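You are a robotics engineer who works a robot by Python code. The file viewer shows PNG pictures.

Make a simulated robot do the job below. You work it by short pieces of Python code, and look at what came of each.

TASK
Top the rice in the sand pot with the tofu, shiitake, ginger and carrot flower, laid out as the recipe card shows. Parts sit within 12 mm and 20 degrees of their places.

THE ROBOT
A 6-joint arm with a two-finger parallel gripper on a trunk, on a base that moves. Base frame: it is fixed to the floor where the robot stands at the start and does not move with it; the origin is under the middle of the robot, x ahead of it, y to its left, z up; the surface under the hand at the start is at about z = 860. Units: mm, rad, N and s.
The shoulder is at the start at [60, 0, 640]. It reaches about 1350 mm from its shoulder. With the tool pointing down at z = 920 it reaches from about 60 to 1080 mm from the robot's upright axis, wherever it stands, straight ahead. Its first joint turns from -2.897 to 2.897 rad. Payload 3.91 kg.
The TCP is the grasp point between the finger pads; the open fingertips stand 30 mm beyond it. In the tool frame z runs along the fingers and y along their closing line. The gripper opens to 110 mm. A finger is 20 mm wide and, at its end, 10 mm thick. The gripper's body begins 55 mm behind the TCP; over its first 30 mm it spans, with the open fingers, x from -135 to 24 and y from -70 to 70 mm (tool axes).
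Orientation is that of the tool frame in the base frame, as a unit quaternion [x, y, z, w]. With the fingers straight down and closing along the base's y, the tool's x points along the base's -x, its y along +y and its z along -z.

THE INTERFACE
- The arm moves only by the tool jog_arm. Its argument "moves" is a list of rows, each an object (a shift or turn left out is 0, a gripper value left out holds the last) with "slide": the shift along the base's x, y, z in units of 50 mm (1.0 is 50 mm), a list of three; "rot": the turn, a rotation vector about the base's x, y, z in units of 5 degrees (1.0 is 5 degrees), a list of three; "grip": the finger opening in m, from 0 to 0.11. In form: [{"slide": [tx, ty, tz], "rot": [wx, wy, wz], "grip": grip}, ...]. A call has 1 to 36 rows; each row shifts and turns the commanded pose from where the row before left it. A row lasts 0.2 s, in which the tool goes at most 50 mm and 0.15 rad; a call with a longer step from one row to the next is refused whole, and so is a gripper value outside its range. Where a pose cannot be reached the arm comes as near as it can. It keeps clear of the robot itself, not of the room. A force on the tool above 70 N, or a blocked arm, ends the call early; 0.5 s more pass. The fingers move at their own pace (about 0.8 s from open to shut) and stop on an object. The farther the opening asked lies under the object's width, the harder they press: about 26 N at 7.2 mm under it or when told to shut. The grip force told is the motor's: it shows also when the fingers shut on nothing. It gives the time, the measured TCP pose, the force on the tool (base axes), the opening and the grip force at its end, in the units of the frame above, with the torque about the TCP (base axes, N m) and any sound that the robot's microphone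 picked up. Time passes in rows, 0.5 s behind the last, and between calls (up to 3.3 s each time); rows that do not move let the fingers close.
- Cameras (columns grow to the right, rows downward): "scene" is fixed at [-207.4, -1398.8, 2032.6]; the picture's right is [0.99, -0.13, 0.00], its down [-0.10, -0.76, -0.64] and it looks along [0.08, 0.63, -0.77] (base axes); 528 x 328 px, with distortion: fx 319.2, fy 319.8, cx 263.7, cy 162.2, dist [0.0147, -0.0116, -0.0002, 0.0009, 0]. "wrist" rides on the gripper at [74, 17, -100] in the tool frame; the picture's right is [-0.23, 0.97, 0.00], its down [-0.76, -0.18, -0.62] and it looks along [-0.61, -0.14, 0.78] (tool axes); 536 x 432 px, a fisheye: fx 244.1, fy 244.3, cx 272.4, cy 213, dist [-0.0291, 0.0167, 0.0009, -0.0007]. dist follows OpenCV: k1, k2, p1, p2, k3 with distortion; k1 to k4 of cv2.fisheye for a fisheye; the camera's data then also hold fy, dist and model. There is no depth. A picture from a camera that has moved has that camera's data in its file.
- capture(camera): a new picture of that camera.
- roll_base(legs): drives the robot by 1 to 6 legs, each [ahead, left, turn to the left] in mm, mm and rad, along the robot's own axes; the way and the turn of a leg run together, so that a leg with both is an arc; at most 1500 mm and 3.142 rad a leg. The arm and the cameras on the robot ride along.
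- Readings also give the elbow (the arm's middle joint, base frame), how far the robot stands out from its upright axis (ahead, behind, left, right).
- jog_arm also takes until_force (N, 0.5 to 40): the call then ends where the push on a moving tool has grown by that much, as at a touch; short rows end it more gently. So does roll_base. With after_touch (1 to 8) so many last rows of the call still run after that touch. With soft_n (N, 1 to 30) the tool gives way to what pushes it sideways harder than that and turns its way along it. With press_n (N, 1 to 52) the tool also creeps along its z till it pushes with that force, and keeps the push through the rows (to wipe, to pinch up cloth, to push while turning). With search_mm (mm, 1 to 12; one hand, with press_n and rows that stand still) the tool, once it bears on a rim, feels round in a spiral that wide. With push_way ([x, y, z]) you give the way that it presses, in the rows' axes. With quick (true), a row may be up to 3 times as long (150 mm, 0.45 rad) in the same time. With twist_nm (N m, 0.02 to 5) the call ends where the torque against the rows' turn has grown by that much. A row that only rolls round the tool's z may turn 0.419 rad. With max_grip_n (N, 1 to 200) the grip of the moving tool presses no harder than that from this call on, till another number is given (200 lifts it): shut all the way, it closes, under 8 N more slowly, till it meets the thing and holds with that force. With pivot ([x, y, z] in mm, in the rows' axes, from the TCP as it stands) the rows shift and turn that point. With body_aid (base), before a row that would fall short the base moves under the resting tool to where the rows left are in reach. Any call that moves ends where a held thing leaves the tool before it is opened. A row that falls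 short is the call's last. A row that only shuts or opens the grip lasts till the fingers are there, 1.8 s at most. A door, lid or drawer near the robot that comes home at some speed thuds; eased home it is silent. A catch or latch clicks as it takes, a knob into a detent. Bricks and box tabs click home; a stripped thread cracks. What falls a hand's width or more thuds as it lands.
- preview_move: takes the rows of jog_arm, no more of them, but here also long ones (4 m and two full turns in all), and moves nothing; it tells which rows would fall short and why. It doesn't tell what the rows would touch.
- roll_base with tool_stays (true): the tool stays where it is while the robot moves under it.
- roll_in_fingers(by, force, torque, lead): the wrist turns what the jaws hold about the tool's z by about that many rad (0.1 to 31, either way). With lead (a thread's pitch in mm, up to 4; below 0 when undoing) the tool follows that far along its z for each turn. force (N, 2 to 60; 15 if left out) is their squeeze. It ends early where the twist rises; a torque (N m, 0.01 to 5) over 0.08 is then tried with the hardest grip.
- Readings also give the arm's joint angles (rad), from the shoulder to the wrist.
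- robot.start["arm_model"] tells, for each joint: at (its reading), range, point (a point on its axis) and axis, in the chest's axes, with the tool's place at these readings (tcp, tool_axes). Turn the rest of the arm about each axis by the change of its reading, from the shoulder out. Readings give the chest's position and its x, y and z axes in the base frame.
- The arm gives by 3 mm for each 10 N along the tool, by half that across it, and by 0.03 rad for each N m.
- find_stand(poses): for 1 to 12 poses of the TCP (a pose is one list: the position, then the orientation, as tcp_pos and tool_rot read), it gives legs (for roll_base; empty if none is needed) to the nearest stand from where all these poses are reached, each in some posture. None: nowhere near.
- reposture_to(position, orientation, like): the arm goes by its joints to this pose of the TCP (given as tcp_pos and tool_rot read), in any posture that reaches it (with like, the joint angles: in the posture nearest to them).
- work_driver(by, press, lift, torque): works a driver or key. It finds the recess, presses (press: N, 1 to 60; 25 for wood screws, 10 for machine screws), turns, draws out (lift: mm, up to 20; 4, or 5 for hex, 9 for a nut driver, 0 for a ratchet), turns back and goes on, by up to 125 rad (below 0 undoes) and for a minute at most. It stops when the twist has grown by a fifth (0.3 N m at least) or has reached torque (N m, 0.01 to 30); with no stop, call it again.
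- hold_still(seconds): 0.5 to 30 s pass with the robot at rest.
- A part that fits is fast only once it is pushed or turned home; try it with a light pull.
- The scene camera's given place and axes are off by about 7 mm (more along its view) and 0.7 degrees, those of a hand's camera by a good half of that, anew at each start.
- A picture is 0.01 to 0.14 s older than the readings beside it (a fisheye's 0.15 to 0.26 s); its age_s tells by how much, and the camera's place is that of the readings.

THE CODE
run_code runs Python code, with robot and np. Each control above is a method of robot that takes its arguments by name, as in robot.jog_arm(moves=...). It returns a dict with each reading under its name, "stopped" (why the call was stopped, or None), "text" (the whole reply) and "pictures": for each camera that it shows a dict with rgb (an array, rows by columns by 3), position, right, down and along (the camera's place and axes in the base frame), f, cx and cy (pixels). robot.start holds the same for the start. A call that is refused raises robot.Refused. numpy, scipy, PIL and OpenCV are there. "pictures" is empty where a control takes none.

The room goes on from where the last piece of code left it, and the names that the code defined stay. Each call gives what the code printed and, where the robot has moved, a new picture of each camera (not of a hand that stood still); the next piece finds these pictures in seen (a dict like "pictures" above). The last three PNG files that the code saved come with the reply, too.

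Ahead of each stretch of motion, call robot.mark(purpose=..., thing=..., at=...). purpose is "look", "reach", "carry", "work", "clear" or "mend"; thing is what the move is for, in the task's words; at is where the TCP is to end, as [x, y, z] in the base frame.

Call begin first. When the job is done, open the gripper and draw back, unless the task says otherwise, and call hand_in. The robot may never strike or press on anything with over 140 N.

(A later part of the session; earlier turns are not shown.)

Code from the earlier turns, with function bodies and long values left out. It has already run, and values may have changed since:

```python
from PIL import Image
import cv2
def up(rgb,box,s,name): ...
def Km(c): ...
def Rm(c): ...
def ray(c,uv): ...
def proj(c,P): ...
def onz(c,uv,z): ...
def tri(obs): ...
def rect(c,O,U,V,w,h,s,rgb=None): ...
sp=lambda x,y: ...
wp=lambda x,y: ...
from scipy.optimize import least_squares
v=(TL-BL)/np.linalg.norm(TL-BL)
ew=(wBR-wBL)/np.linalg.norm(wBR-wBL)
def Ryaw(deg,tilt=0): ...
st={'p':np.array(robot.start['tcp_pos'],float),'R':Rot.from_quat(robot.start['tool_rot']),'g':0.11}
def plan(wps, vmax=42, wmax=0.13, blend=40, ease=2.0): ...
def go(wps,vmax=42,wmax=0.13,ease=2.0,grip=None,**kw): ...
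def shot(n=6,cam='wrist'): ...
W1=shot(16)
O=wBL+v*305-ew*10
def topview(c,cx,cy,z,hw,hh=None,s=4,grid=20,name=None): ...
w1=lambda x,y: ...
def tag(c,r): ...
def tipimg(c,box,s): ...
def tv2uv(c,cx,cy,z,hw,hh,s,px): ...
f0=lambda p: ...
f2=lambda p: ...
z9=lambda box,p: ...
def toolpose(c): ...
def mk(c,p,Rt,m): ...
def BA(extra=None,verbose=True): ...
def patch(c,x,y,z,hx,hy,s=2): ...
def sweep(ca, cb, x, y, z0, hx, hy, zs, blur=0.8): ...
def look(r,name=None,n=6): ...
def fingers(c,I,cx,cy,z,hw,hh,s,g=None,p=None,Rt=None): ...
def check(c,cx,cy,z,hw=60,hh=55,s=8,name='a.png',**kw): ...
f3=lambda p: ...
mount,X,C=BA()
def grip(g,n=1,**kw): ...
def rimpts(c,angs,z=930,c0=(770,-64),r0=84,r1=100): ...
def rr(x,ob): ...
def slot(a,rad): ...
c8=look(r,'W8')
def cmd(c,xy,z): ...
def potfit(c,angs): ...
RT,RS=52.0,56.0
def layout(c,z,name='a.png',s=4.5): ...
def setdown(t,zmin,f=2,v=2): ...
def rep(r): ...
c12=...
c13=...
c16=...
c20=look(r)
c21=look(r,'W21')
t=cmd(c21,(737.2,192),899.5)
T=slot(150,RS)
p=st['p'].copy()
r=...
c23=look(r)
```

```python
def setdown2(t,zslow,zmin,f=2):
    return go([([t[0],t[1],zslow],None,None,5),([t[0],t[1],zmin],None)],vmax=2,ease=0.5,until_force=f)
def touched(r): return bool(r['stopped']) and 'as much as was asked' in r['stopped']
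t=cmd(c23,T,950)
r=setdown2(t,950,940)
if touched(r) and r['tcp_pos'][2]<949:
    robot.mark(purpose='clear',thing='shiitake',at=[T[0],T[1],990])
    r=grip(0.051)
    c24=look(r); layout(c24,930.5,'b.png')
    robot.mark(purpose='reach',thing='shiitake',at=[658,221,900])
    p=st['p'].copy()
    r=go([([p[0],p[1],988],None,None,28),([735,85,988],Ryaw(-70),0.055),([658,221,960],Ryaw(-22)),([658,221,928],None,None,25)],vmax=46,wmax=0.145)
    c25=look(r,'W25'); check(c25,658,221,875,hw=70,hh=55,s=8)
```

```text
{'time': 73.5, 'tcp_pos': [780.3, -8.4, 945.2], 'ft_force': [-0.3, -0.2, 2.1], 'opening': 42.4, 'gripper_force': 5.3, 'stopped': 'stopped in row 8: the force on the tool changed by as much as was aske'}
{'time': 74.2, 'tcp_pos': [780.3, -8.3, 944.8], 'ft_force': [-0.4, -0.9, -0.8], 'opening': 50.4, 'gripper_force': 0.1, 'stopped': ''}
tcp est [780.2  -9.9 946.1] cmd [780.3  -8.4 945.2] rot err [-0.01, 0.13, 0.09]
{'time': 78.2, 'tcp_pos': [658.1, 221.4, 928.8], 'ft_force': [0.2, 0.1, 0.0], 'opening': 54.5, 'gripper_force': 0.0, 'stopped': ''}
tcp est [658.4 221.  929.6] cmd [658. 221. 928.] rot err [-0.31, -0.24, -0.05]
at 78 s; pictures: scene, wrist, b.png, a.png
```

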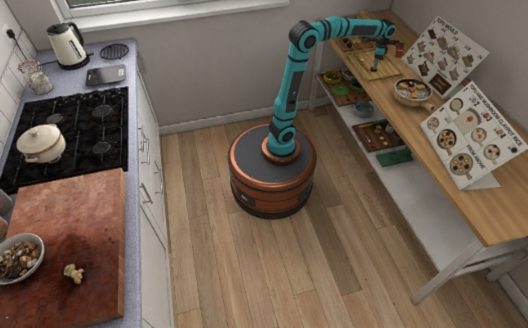

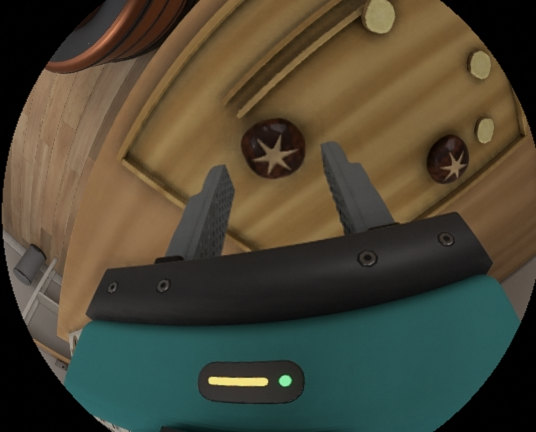

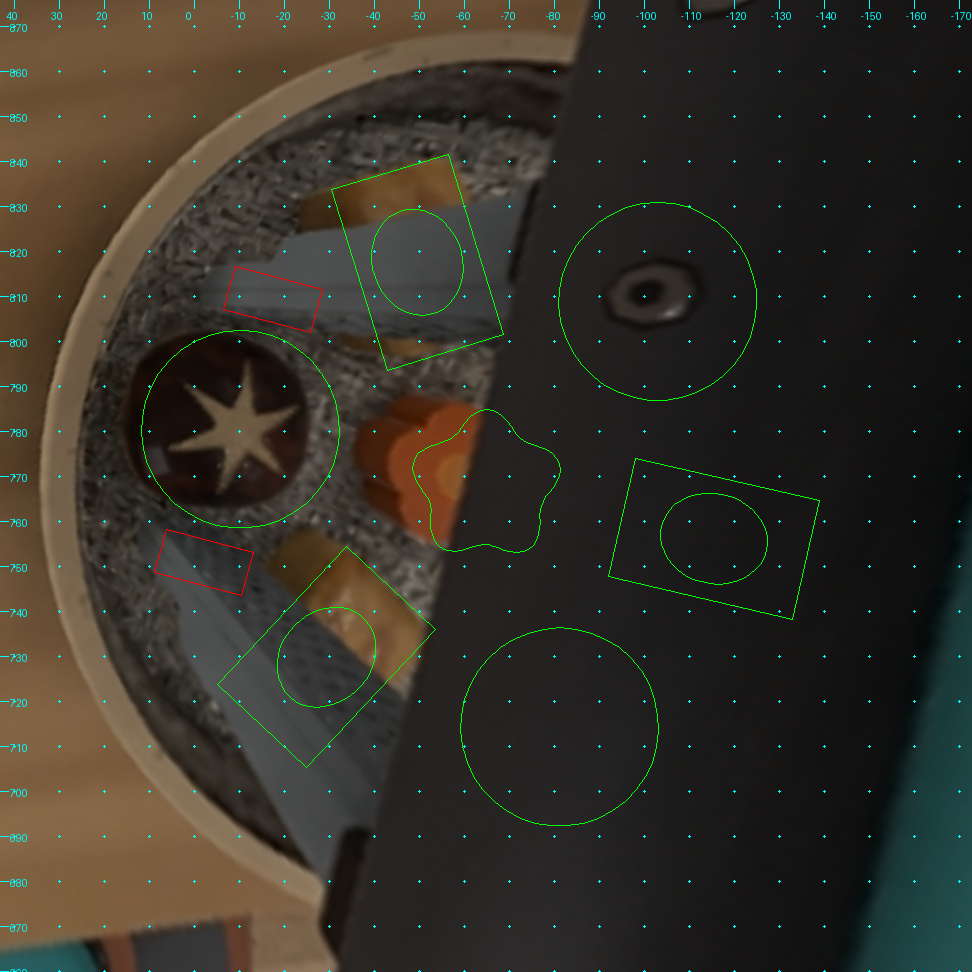

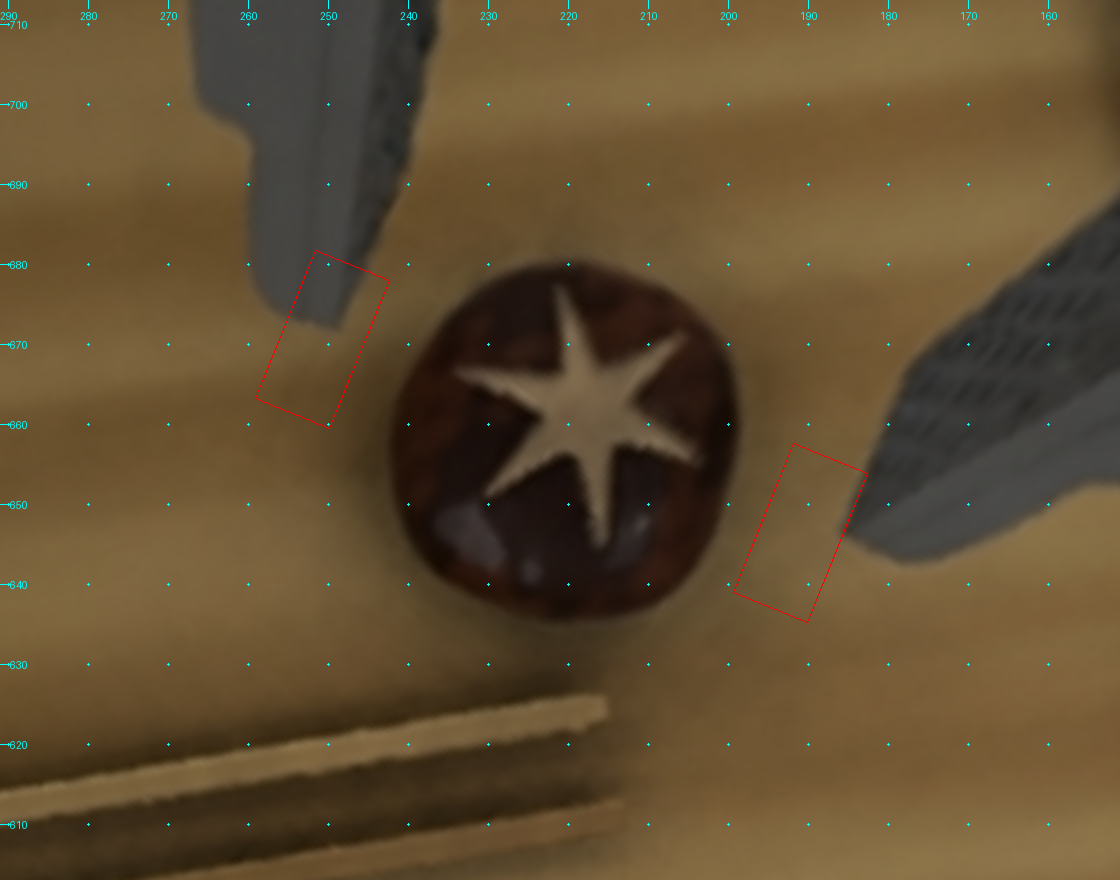

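```python
t=cmd(c25,(657.8,220.7),899.3)
r=go([(t,None)],vmax=10,ease=1,until_force=4)
if not r['stopped']:
    r=grip(0.0,max_grip_n=7)
    c26=look(r); check(c26,658,221,885,hw=50,hh=45,s=8,name='b.png')
    if 38<r['opening']<48:
        T=slot(30,RS); print(T)
        robot.mark(purpose='carry',thing='shiitake',at=[T[0],T[1],946])
        p=st['p'].copy()
        r=go([([p[0],p[1],945],None,None,25),([705,120,993],Ryaw(-29)),([T[0]+1,T[1],993],Ryaw(-44.5)),([T[0]+1,T[1],966],None,None,22)],vmax=44)
        c27=look(r); layout(c27,931)
```

```text
{'time': 79.9, 'tcp_pos': [656.9, 219.2, 900.0], 'ft_force': [-0.1, -0.3, -0.4], 'opening': 54.5, 'gripper_force': 0.0, 'stopped': ''}
{'time': 81.0, 'tcp_pos': [657.3, 219.4, 900.3], 'ft_force': [-0.4, 0.3, 1.2], 'opening': 42.4, 'gripper_force': 6.6, 'stopped': ''}
tcp est [657.6 218.9 900.4] cmd [657.4 220.7 899.3] rot err [0.07, -0.11, -0.08]
[ 808.9 -103. ]
{'time': 85.2, 'tcp_pos': [808.5, -102.3, 967.7], 'ft_force': [0.4, -0.1, -0.6], 'opening': 42.4, 'gripper_force': 6.4, 'stopped': ''}
tcp est [ 810.4 -101.9  968.1] cmd [ 809.9 -103.   966. ] rot err [-0.13, -0.35, -0.06]
at 85 s; pictures: scene, wrist, b.png, a.png
```

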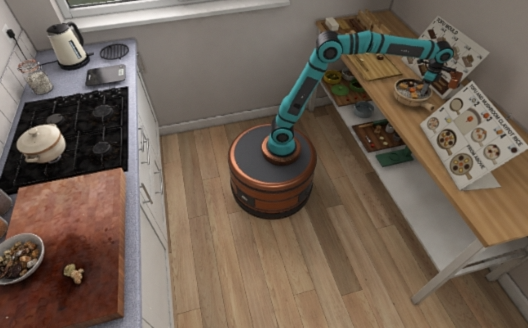

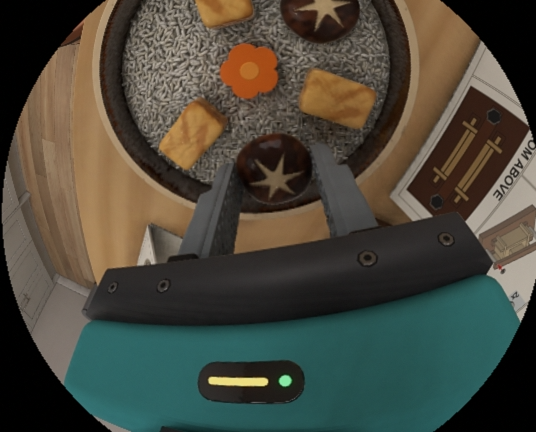

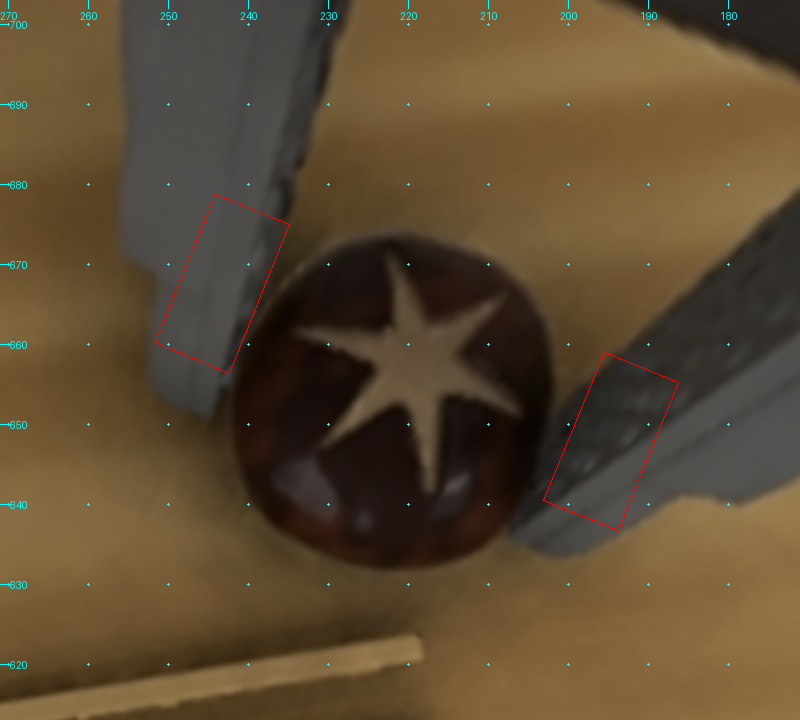

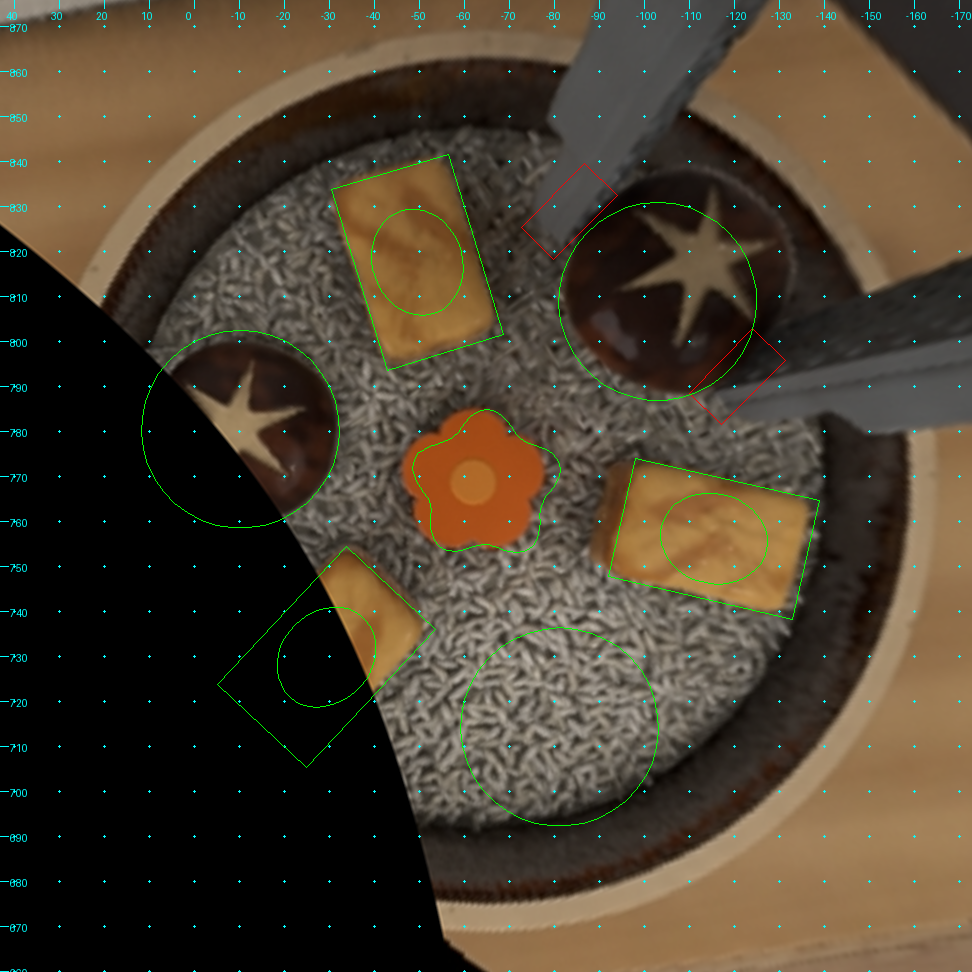

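```python
t=cmd(c27,T,949)
r=setdown2(t,949,938)
if touched(r) and r['tcp_pos'][2]<949.5:
    robot.mark(purpose='clear',thing='shiitake',at=[T[0],T[1],990])
    r=grip(0.051)
    c28=look(r); layout(c28,930.5,'b.png')
    robot.mark(purpose='reach',thing='shiitake',at=[739.5,338,900])
    p=st['p'].copy()
    r=go([([p[0],p[1],988],None,None,28),([778,90,988],Ryaw(-34),0.055),([739.5,338,960],Ryaw(-22)),([739.5,338,928],None,None,25)],vmax=46,wmax=0.145)
    c29=look(r,'W29'); check(c29,730,350,875,hw=70,hh=60,s=8)
```

```text
{'time': 87.3, 'tcp_pos': [808.4, -104.0, 945.6], 'ft_force': [0.2, 1.4, 1.1], 'opening': 42.4, 'gripper_force': 6.8, 'stopped': 'stopped in row 8: the force on the tool changed by as much as was aske'}
{'time': 88.1, 'tcp_pos': [808.5, -103.8, 945.6], 'ft_force': [0.4, -1.0, -0.6], 'opening': 51.3, 'gripper_force': 0.1, 'stopped': ''}
tcp est [ 808.8 -104.1  946.1] cmd [ 808.4 -104.   945.6] rot err [0.04, 0.11, -0.0]
{'time': 92.9, 'tcp_pos': [737.7, 336.6, 927.6], 'ft_force': [-0.1, -0.1, -0.4], 'opening': 55.8, 'gripper_force': 0.0, 'stopped': ''}
tcp est [737.9 337.2 928.4] cmd [739.5 338.  928. ] rot err [-0.11, 0.25, -0.19]
at 93 s; pictures: scene, wrist, b.png, a.png
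```

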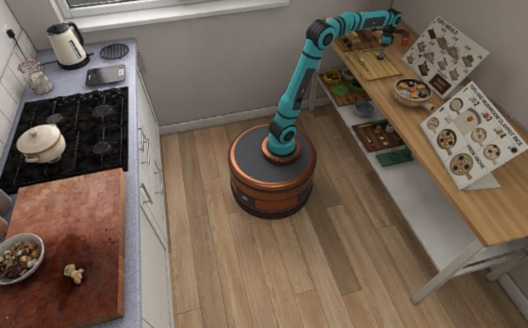

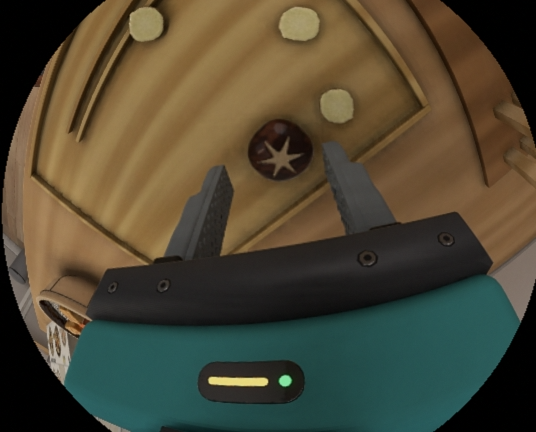

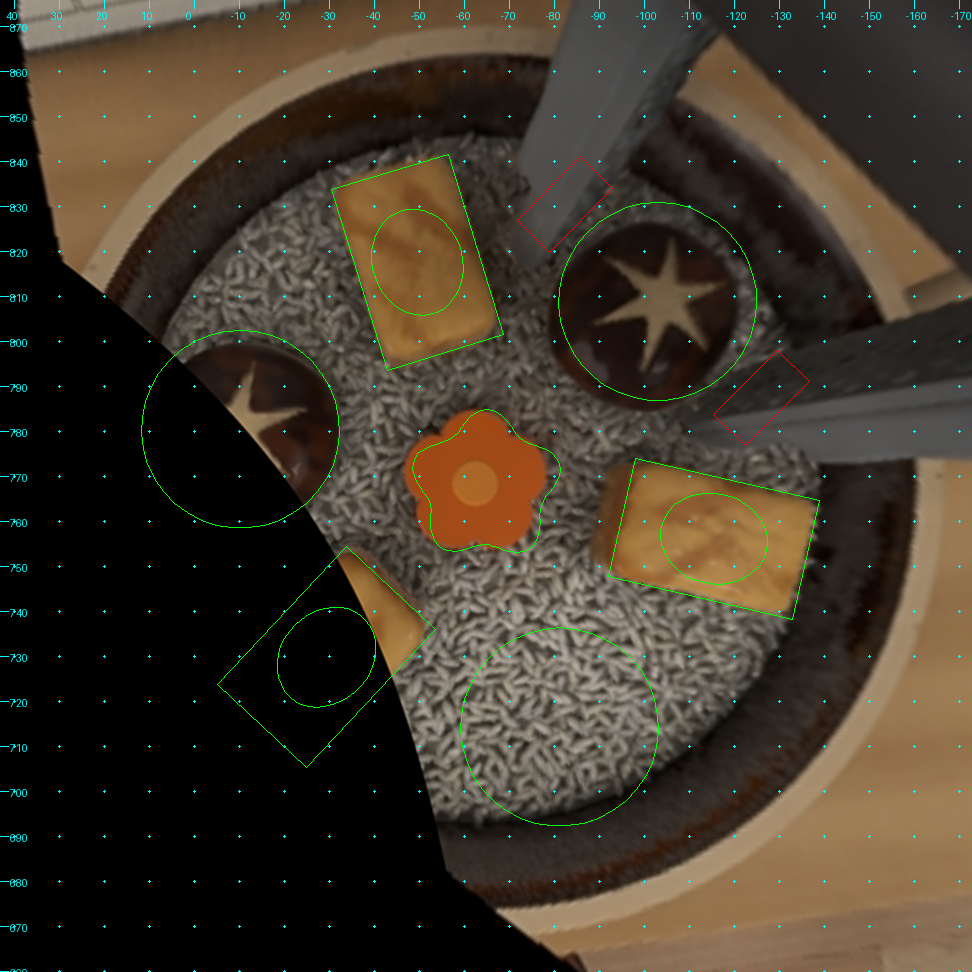

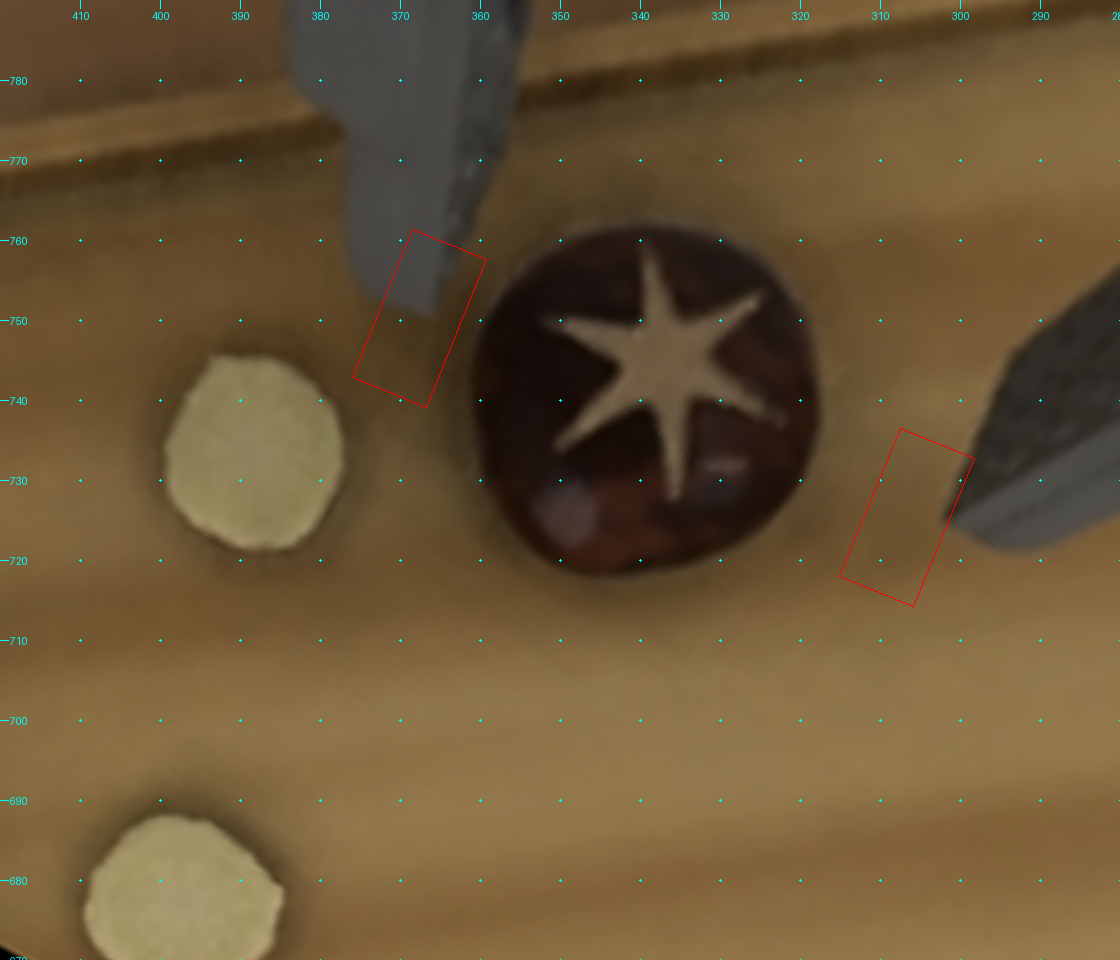

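```python
t=cmd(c29,(740.6,338.8),900)
r=go([([t[0],t[1],915],Ryaw(-23),0.052),(t,None)],vmax=10,ease=1,until_force=4)
if not r['stopped']:
    r=grip(0.0,max_grip_n=7)
    c30=look(r); check(c30,740,339,885,hw=50,hh=45,s=8,name='b.png')
    if 38<r['opening']<48:
        T=slot(270,RS); print(T)
        robot.mark(purpose='carry',thing='shiitake',at=[T[0],T[1],946])
        p=st['p'].copy()
        r=go([([p[0],p[1],945],None,None,25),([728,160,993],Ryaw(-6)),([T[0]+1,T[1],993],Ryaw(17.5)),([T[0]+1,T[1],966],None,None,22)],vmax=46)
        c31=look(r); layout(c31,931)
```

```text
{'time': 94.6, 'tcp_pos': [742.3, 339.3, 900.7], 'ft_force': [0.4, -0.2, 0.0], 'opening': 52.4, 'gripper_force': 0.1, 'stopped': ''}
{'time': 95.7, 'tcp_pos': [742.5, 339.1, 900.4], 'ft_force': [-0.2, -0.4, 0.2], 'opening': 42.5, 'gripper_force': 5.3, 'stopped': ''}
tcp est [741.7 338.9 900.7] cmd [742.2 339.6 900. ] rot err [-0.18, 0.07, -0.12]
[714.3 -81.2]
{'time': 99.9, 'tcp_pos': [715.6, -80.1, 965.5], 'ft_force': [-0.6, -0.7, 0.5], 'opening': 42.5, 'gripper_force': 5.8, 'stopped': ''}
tcp est [714.6 -80.1 966.1] cmd [715.3 -81.2 966. ] rot err [0.12, -0.05, -0.08]
at 100 s; pictures: scene, wrist, b.png, a.png
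```

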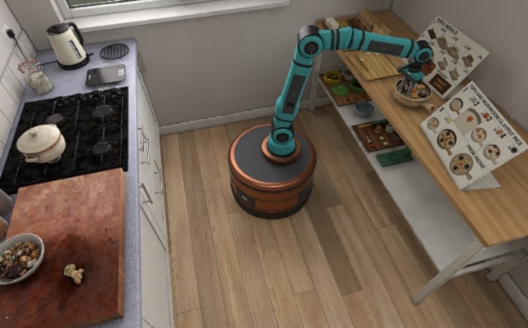

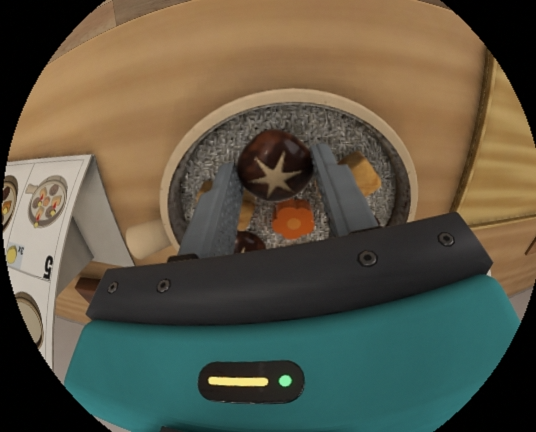

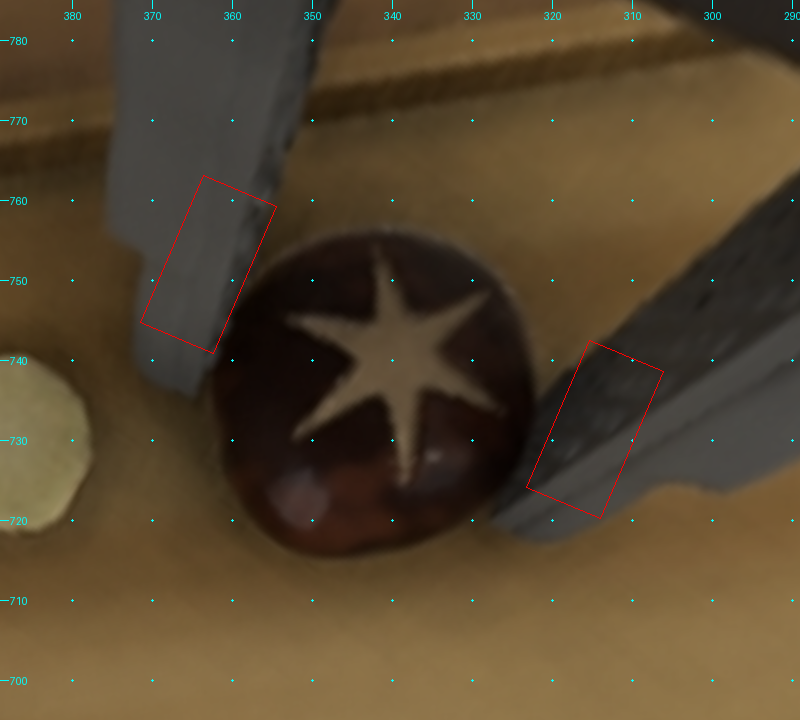

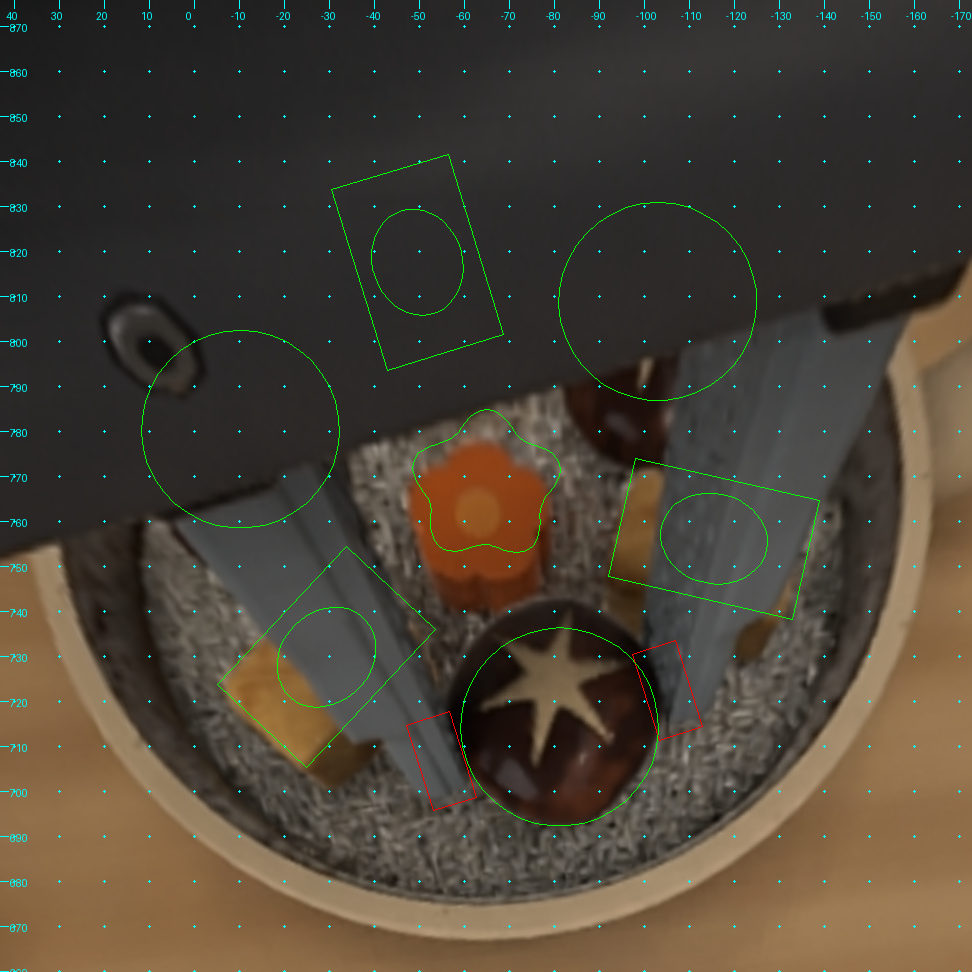

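```python
t=cmd(c31,T+[1.4,0.4],950)
r=setdown2(t,950,939)
c32=look(r)
def ginger(c,x,y,z=873,hw=20,s=8):
    im=rect(c,[x+hw,y+hw,z],[0,-1,0],[-1,0,0],2*hw,2*hw,s); f=cv2.GaussianBlur(im.astype(np.float32),(0,0),2)
    q=f[...,1]/(f[...,0]+1); ctr=q[hw*s-20:hw*s+20,hw*s-20:hw*s+20].mean(); gv=f[hw*s-20:hw*s+20,hw*s-20:hw*s+20,1].mean()
    m=((q>ctr-0.10)&(f[...,1]>0.76*gv)).astype(np.uint8); n,lab=cv2.connectedComponents(m); m=lab==lab[hw*s,hw*s]
    yy,xx=np.nonzero(m); Pp=np.c_[x+hw-yy/s,y+hw-xx/s]; mu=Pp.mean(0); w,V=np.linalg.eigh(np.cov(Pp.T))
    cs,_=cv2.findContours(m.astype(np.uint8),cv2.RETR_EXTERNAL,cv2.CHAIN_APPROX_NONE); im=im.copy(); cv2.drawContours(im,cs,-1,(255,0,0),1)
    return mu,4*np.sqrt(w),round(float((np.degrees(np.arctan2(V[1,1],V[0,1]))+90)%180-90),1),im
rows_=[]
for n,(x,y),cs in [('A',(734,389),[c29,c30,c8,c16]),('B',(677,398),[c29,c16,c12,c8]),('C',(614,328),[c29,c12,c13,c25])]:
    ims=[]
    for c in cs:
        mu,ax,an,im=ginger(c,x,y,876 if n=='C' else 873); print(n,mu,ax,an,c['position']); ims.append(im)
    rows_.append(np.hstack(ims))
Image.fromarray(np.vstack(rows_)).save('a.png')
```

```text
{'time': 102.1, 'tcp_pos': [716.5, -82.2, 947.0], 'ft_force': [0.8, 0.2, 0.5], 'opening': 42.5, 'gripper_force': 5.5, 'stopped': 'stopped in row 8: the force on the tool changed by as much as was aske'}
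tcp est [716.3 -81.3 946.6] cmd [716.5 -82.2 947. ] rot err [-0.01, 0.05, 0.09]
A [733.8 388.5] [22. 24.] 2.2 [ 682.3  375.3 1026.3]
A [733.9 389. ] [21.6 24.1] 8.3 [686.4 378.  998.3]
A [733.8 388.6] [22.1 24.7] -2.2 [ 689.8  294.2 1028.6]
A [735.  389.5] [22.2 24.5] 4.1 [ 608.1  441.6 1027.7]
B [676.4 397.6] [21.9 24.1] 78.5 [ 682.3  375.3 1026.3]
B [677.  398.8] [22.1 24. ] 75.8 [ 608.1  441.6 1027.7]
B [677.1 396.9] [22.3 24.2] 80.3 [ 606.3  337.2 1026.5]
B [676.1 397.8] [22.4 24.3] 79.4 [ 689.8  294.2 1028.6]
C [613.9 327.3] [22.5 26.4] 12.5 [ 682.3  375.3 1026.3]
C [615.1 326.6] [21.5 22.5] -42.3 [ 606.3  337.2 1026.5]
C [614.  327.8] [21.5 22.6] -50.9 [606.3 336.8 998.8]
C [615.6 327.6] [18.9 24.1] -53.0 [ 601.8  259.3 1026.8]
at 102 s; pictures: scene, wrist, a.png
```

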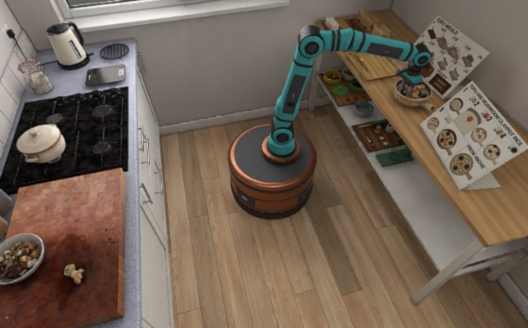

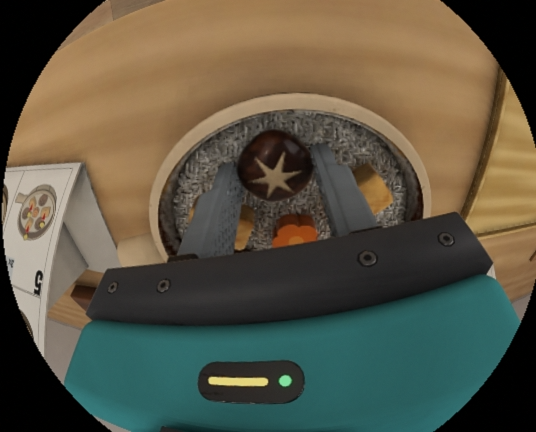

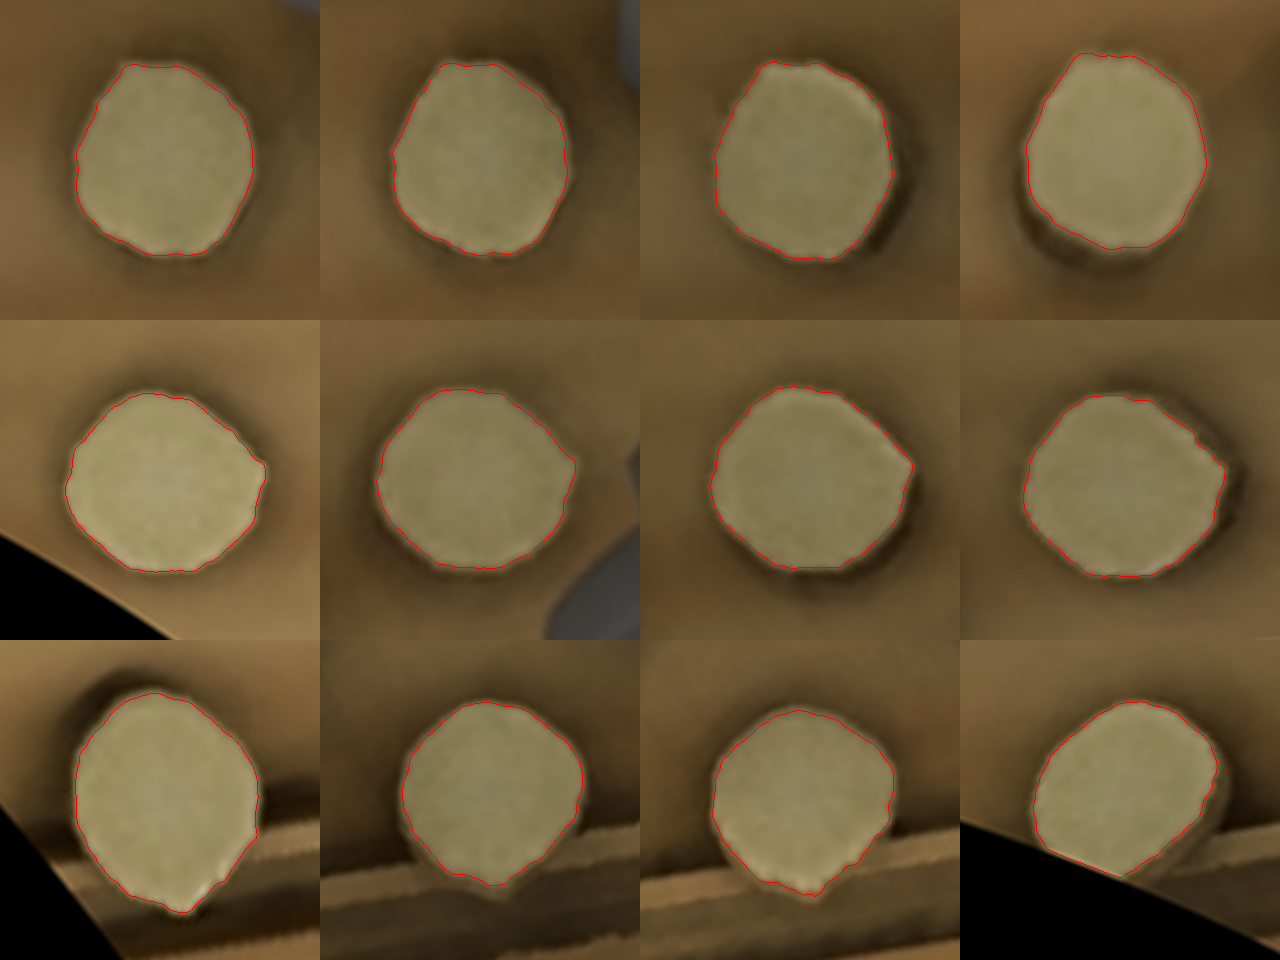

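```python
a=rect(W1,O+ew*280-v*192,ew,-v,105,105,10); f=a.astype(float); q=f[...,1]-f[...,2]*0.6
Image.fromarray(np.clip((f[...,1]-90)*255/90,0,255).astype(np.uint8)).save('a.png')
m=((f[...,1]>138)&(f[...,1]-f[...,2]>45)).astype(np.uint8); n,lab=cv2.connectedComponents(m)
for i in range(1,n):
    yy,xx=np.nonzero(lab==i)
    if len(xx)>2000:
        w,V=np.linalg.eigh(np.cov(np.c_[xx,-yy].T)); print(xx.mean().round(),yy.mean().round(),4*np.sqrt(w),np.degrees(np.arctan2(V[1,1],V[0,1]))%180)
# plane of the leaning slice: outlines from several views must agree
def outline(c,x,y,z):
    hw=20;s=8
    im=rect(c,[x+hw,y+hw,z],[0,-1,0],[-1,0,0],2*hw,2*hw,s); f=cv2.GaussianBlur(im.astype(np.float32),(0,0),2)
    q=f[...,1]/(f[...,0]+1); ctr=q[140:180,140:180].mean(); gv=f[140:180,140:180,1].mean()
    m=((q>ctr-0.10)&(f[...,1]>0.76*gv)).astype(np.uint8); n,lab=cv2.connectedComponents(m); m=(lab==lab[160,160]).astype(np.uint8)
    cs,_=cv2.findContours(m,cv2.RETR_EXTERNAL,cv2.CHAIN_APPROX_NONE); k=max(cs,key=len)[::6,0]
    return proj(c,np.c_[x+hw-k[:,1]/s,y+hw-k[:,0]/s,np.full(len(k),z)])
def fitplane(cs,x,y,z):
    ob=[(c,ray(c,outline(c,x,y,z))) for c in cs]; k=len(cs)
    def res(p):
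        n=np.array([p[3],p[4],1.]); n/=np.linalg.norm(n); u=np.cross([0,1,0],n); u/=np.linalg.norm(u); w=np.cross(n,u); out=[]
        for i,(c,d) in enumerate(ob):
            o=c['position']+np.r_[p[12+2*i:14+2*i],0]; t=((p[:3]-o)@n)/(d@n); Q=o+d*t[:,None]-p[:3]; a,b=Q@u,Q@w; th=np.arctan2(b,a)
            out.append((np.hypot(a,b)-(p[5]+p[6]*np.cos(2*th)+p[7]*np.sin(2*th)+p[8]*np.cos(3*th)+p[9]*np.sin(3*th)+p[10]*np.cos(4*th)+p[11]*np.sin(4*th)))/0.4/3)
        return np.r_[np.concatenate(out),p[12:]/0.6]
    s=least_squares(res,np.r_[x,y,z,0,0,11.5,np.zeros(6+2*k)],loss='soft_l1'); p=s.x
    print('centre',p[:3],'tilt',np.degrees(np.arctan(np.hypot(p[3],p[4]))).round(1),'toward',np.degrees(np.arctan2(p[4],p[3])).round(1),'r',p[5].round(2),'major',(np.degrees(np.arctan2(p[7],p[6]))/2).round(1)); return p
pA=fitplane([c29,c30,c8,c16,C['W2']],734,389,873); pB=fitplane([c29,c16,c12,c8,C['W2'],C['W3']],677,398,873)
pC=fitplane([c29,c12,c13,C['W2'],C['W3']],614,328,876)
```

```text
524.0 215.0 [ 87.5 106.5] 83.56396106364511
283.0 638.0 [93.6 98.2] 16.476890457524576
768.0 637.0 [78.2 96.6] 141.05090104668278
centre [733.5 388.9 874.3] tilt 1.5 toward -130.3 r 11.33 major -1.3
centre [676.4 397.8 873.7] tilt 2.2 toward -142.9 r 11.39 major 80.5
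centre [614.4 327.3 886.2] tilt 5.6 toward -10.1 r 10.65 major -28.7
at 102 s; pictures: a.png
```

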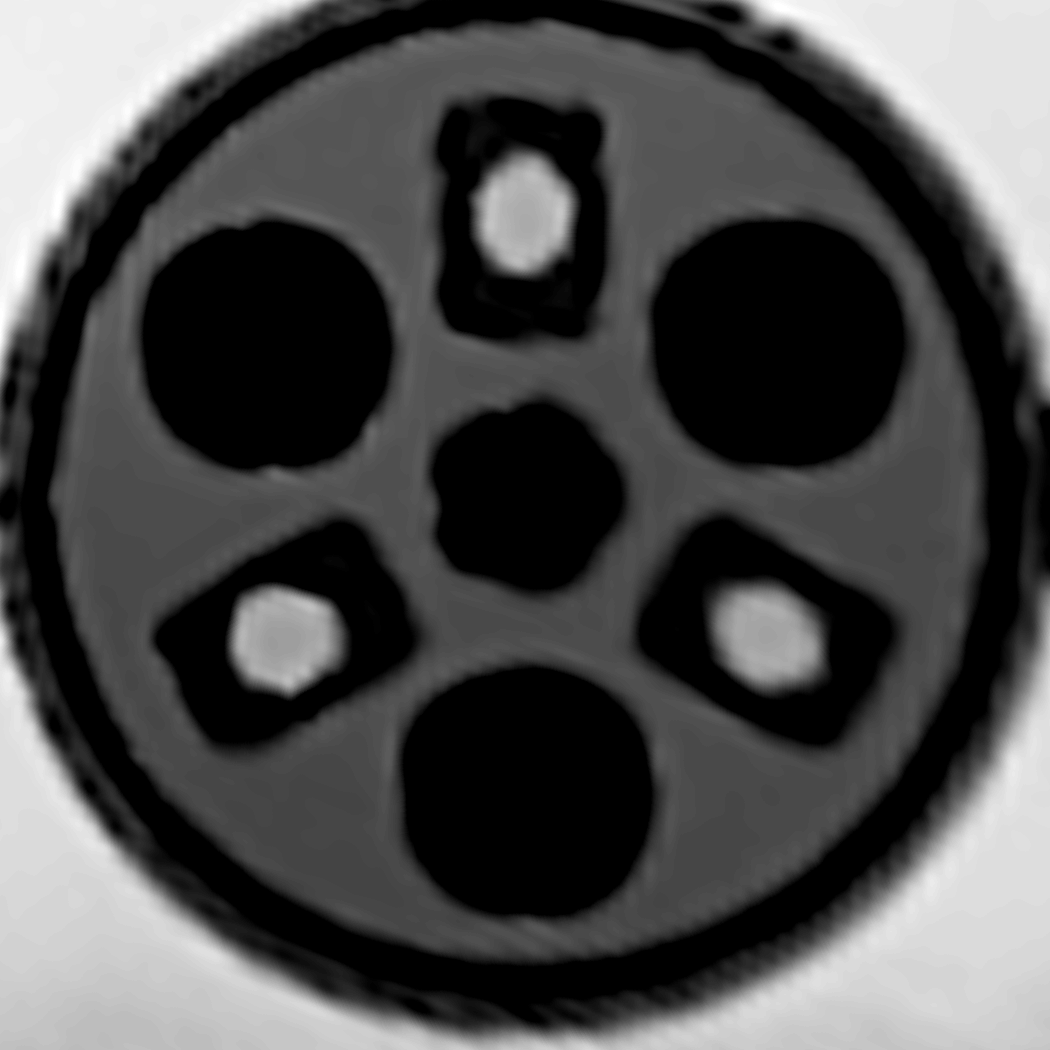

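```python
robot.mark(purpose='clear',thing='shiitake',at=[T[0],T[1],990])
r=grip(0.051)
c33=look(r); layout(c33,930.5,'b.png')
robot.mark(purpose='reach',thing='ginger',at=[733.7,388.8,898])
p=st['p'].copy()
r=go([([p[0],p[1],988],None,None,28),([722,90,988],Ryaw(12),0.045),([734.7,389.3,950],Ryaw(2),0.034),([734.7,389.3,912],None,None,25)],vmax=46,wmax=0.145)
c34=look(r,'W34'); check(c34,734,389,873.5,hw=55,hh=50,s=8); print(ginger(c34,734,389,873.5)[:3])
```

```text
{'time': 102.4, 'tcp_pos': [716.6, -82.4, 946.7], 'ft_force': [-0.6, 0.0, -0.4], 'opening': 50.5, 'gripper_force': 0.0, 'stopped': ''}
tcp est [716.4 -81.6 946.3] cmd [716.5 -82.2 947. ] rot err [-0.07, 0.12, 0.09]
{'time': 106.8, 'tcp_pos': [732.9, 390.0, 911.4], 'ft_force': [0.3, 0.1, -0.3], 'opening': 34.1, 'gripper_force': 0.0, 'stopped': ''}
tcp est [733.9 390.  912.4] cmd [734.7 389.3 912. ] rot err [-0.43, 0.3, 0.17]
(array([733.7, 388.2]), array([21.9, 25.1]), 0.9)
at 107 s; pictures: scene, wrist, b.png, a.png
```

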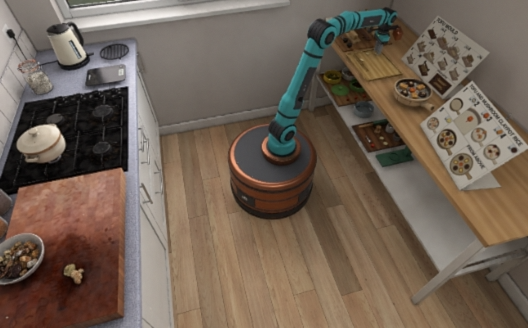

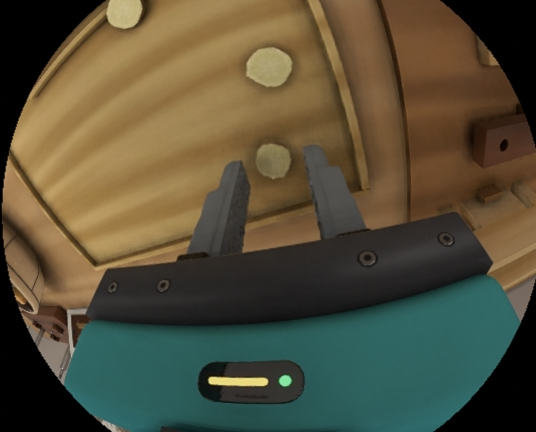

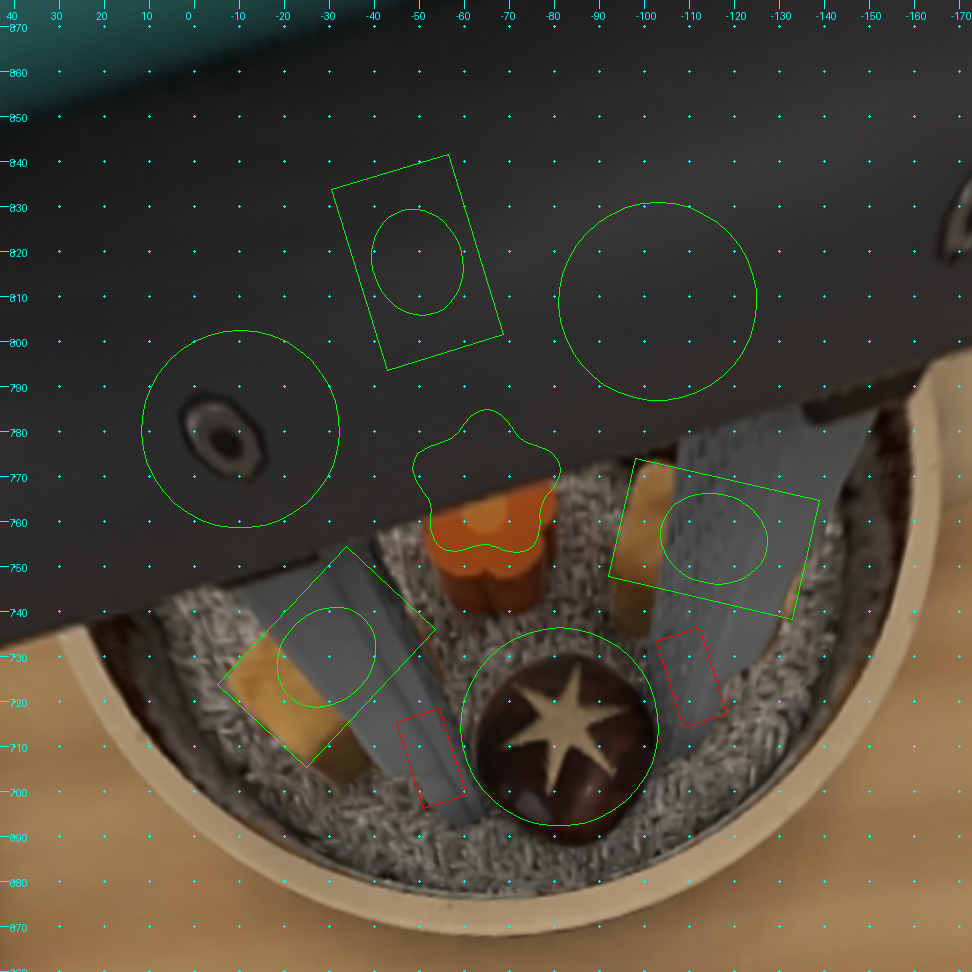

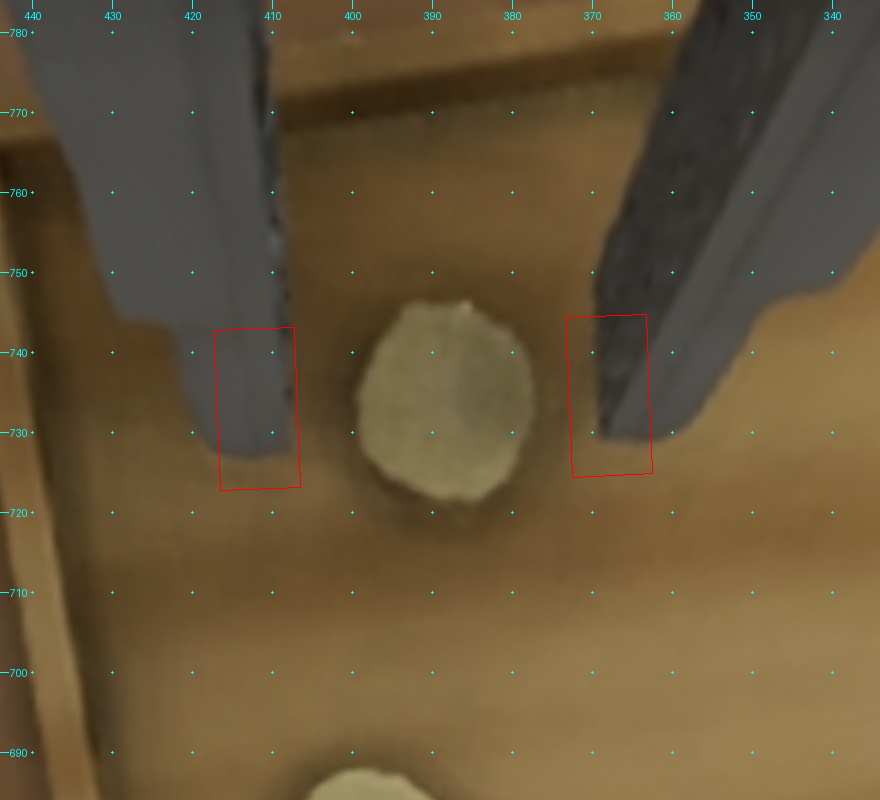

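```python
def feel(t,zslow,zmin,back=1.0,R_=None):
    rows,out=plan([([t[0],t[1],zslow],R_,None,5),([t[0],t[1],zmin],None)],1.5,0.13,ease=0.5)
    rows.append({'slide':[0,0,back/50]})
    r=robot.jog_arm(moves=rows,until_force=2,after_touch=1); rep(r)
    st['p']=np.array([t[0],t[1],r['tcp_pos'][2]]); st['R']=out[-1][1]; return r
t=cmd(c34,(733.7,388.3),901)
r=feel(t,901,892)
print(r['stopped'])
if r['stopped'] and r['tcp_pos'][2]<901:
    r=grip(0.0,max_grip_n=6)
    c35=look(r); check(c35,734,389,873.5,hw=45,hh=40,s=9); print(ginger(c35,734,389,873.5)[:3])
```

```text
{'time': 109.2, 'tcp_pos': [733.4, 388.2, 896.0], 'ft_force': [-0.1, -0.1, 0.4], 'opening': 34.1, 'gripper_force': 0.0, 'stopped': ''}
None
at 109 s; pictures: scene, wrist
```

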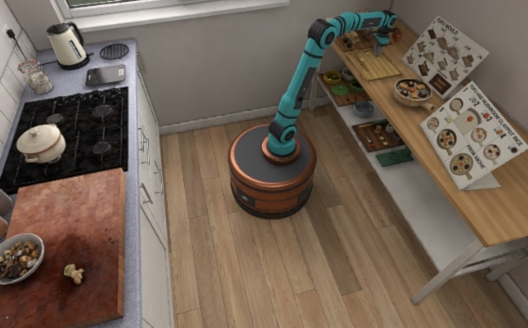

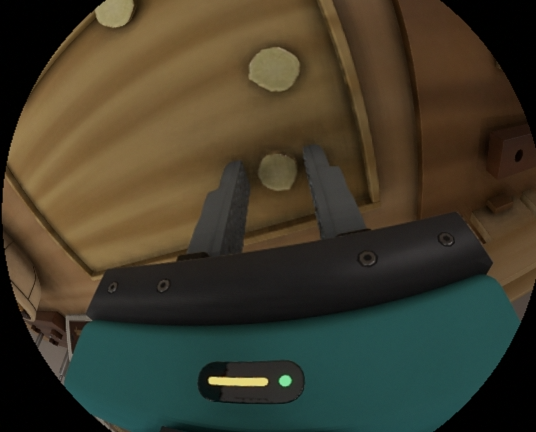

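```python
print(r['text'][-420:])
r=grip(0.0,max_grip_n=6)
c35=look(r); check(c35,734,389,873,hw=45,hh=40,s=9); print(ginger(c35,734,389,873)[:3])
up(c35['rgb'],(220,125,340,215),8,'b.png')
```

```text
pening: 34.1
gripper_force: 0.0
joint angles: [-0.524, 0.321, 0.0, 1.484, -0.005, 1.339, 0.489]
elbow: [259.7, 117.2, 1187.7]
joints allow a turn about the tool's z of: [2.443, -3.491]
a touch in row 8; it went on from row 10
robot x, y, heading: [0.1, -1.5, -0.004]
stands out: [871.0, 305.0, 452.0, 305.0]
chest position: [63.0, 2.2, 639.1]
chest axes: [[1.0, 0.0, -0.0041], [0.0, 1.0, -0.0018], [0.0041, 0.0018, 1.0]]
{'time': 110.4, 'tcp_pos': [733.5, 388.1, 896.3], 'ft_force': [-0.3, 0.1, -0.1], 'opening': 23.2, 'gripper_force': 7.5, 'stopped': ''}
tcp est [733.8 388.3 897.3] cmd [734.5 387.6 896. ] rot err [-0.36, 0.36, 0.17]
(array([734. , 388.1]), array([20.1, 26.3]), -0.3)
at 110 s; pictures: scene, wrist, a.png, b.png
```

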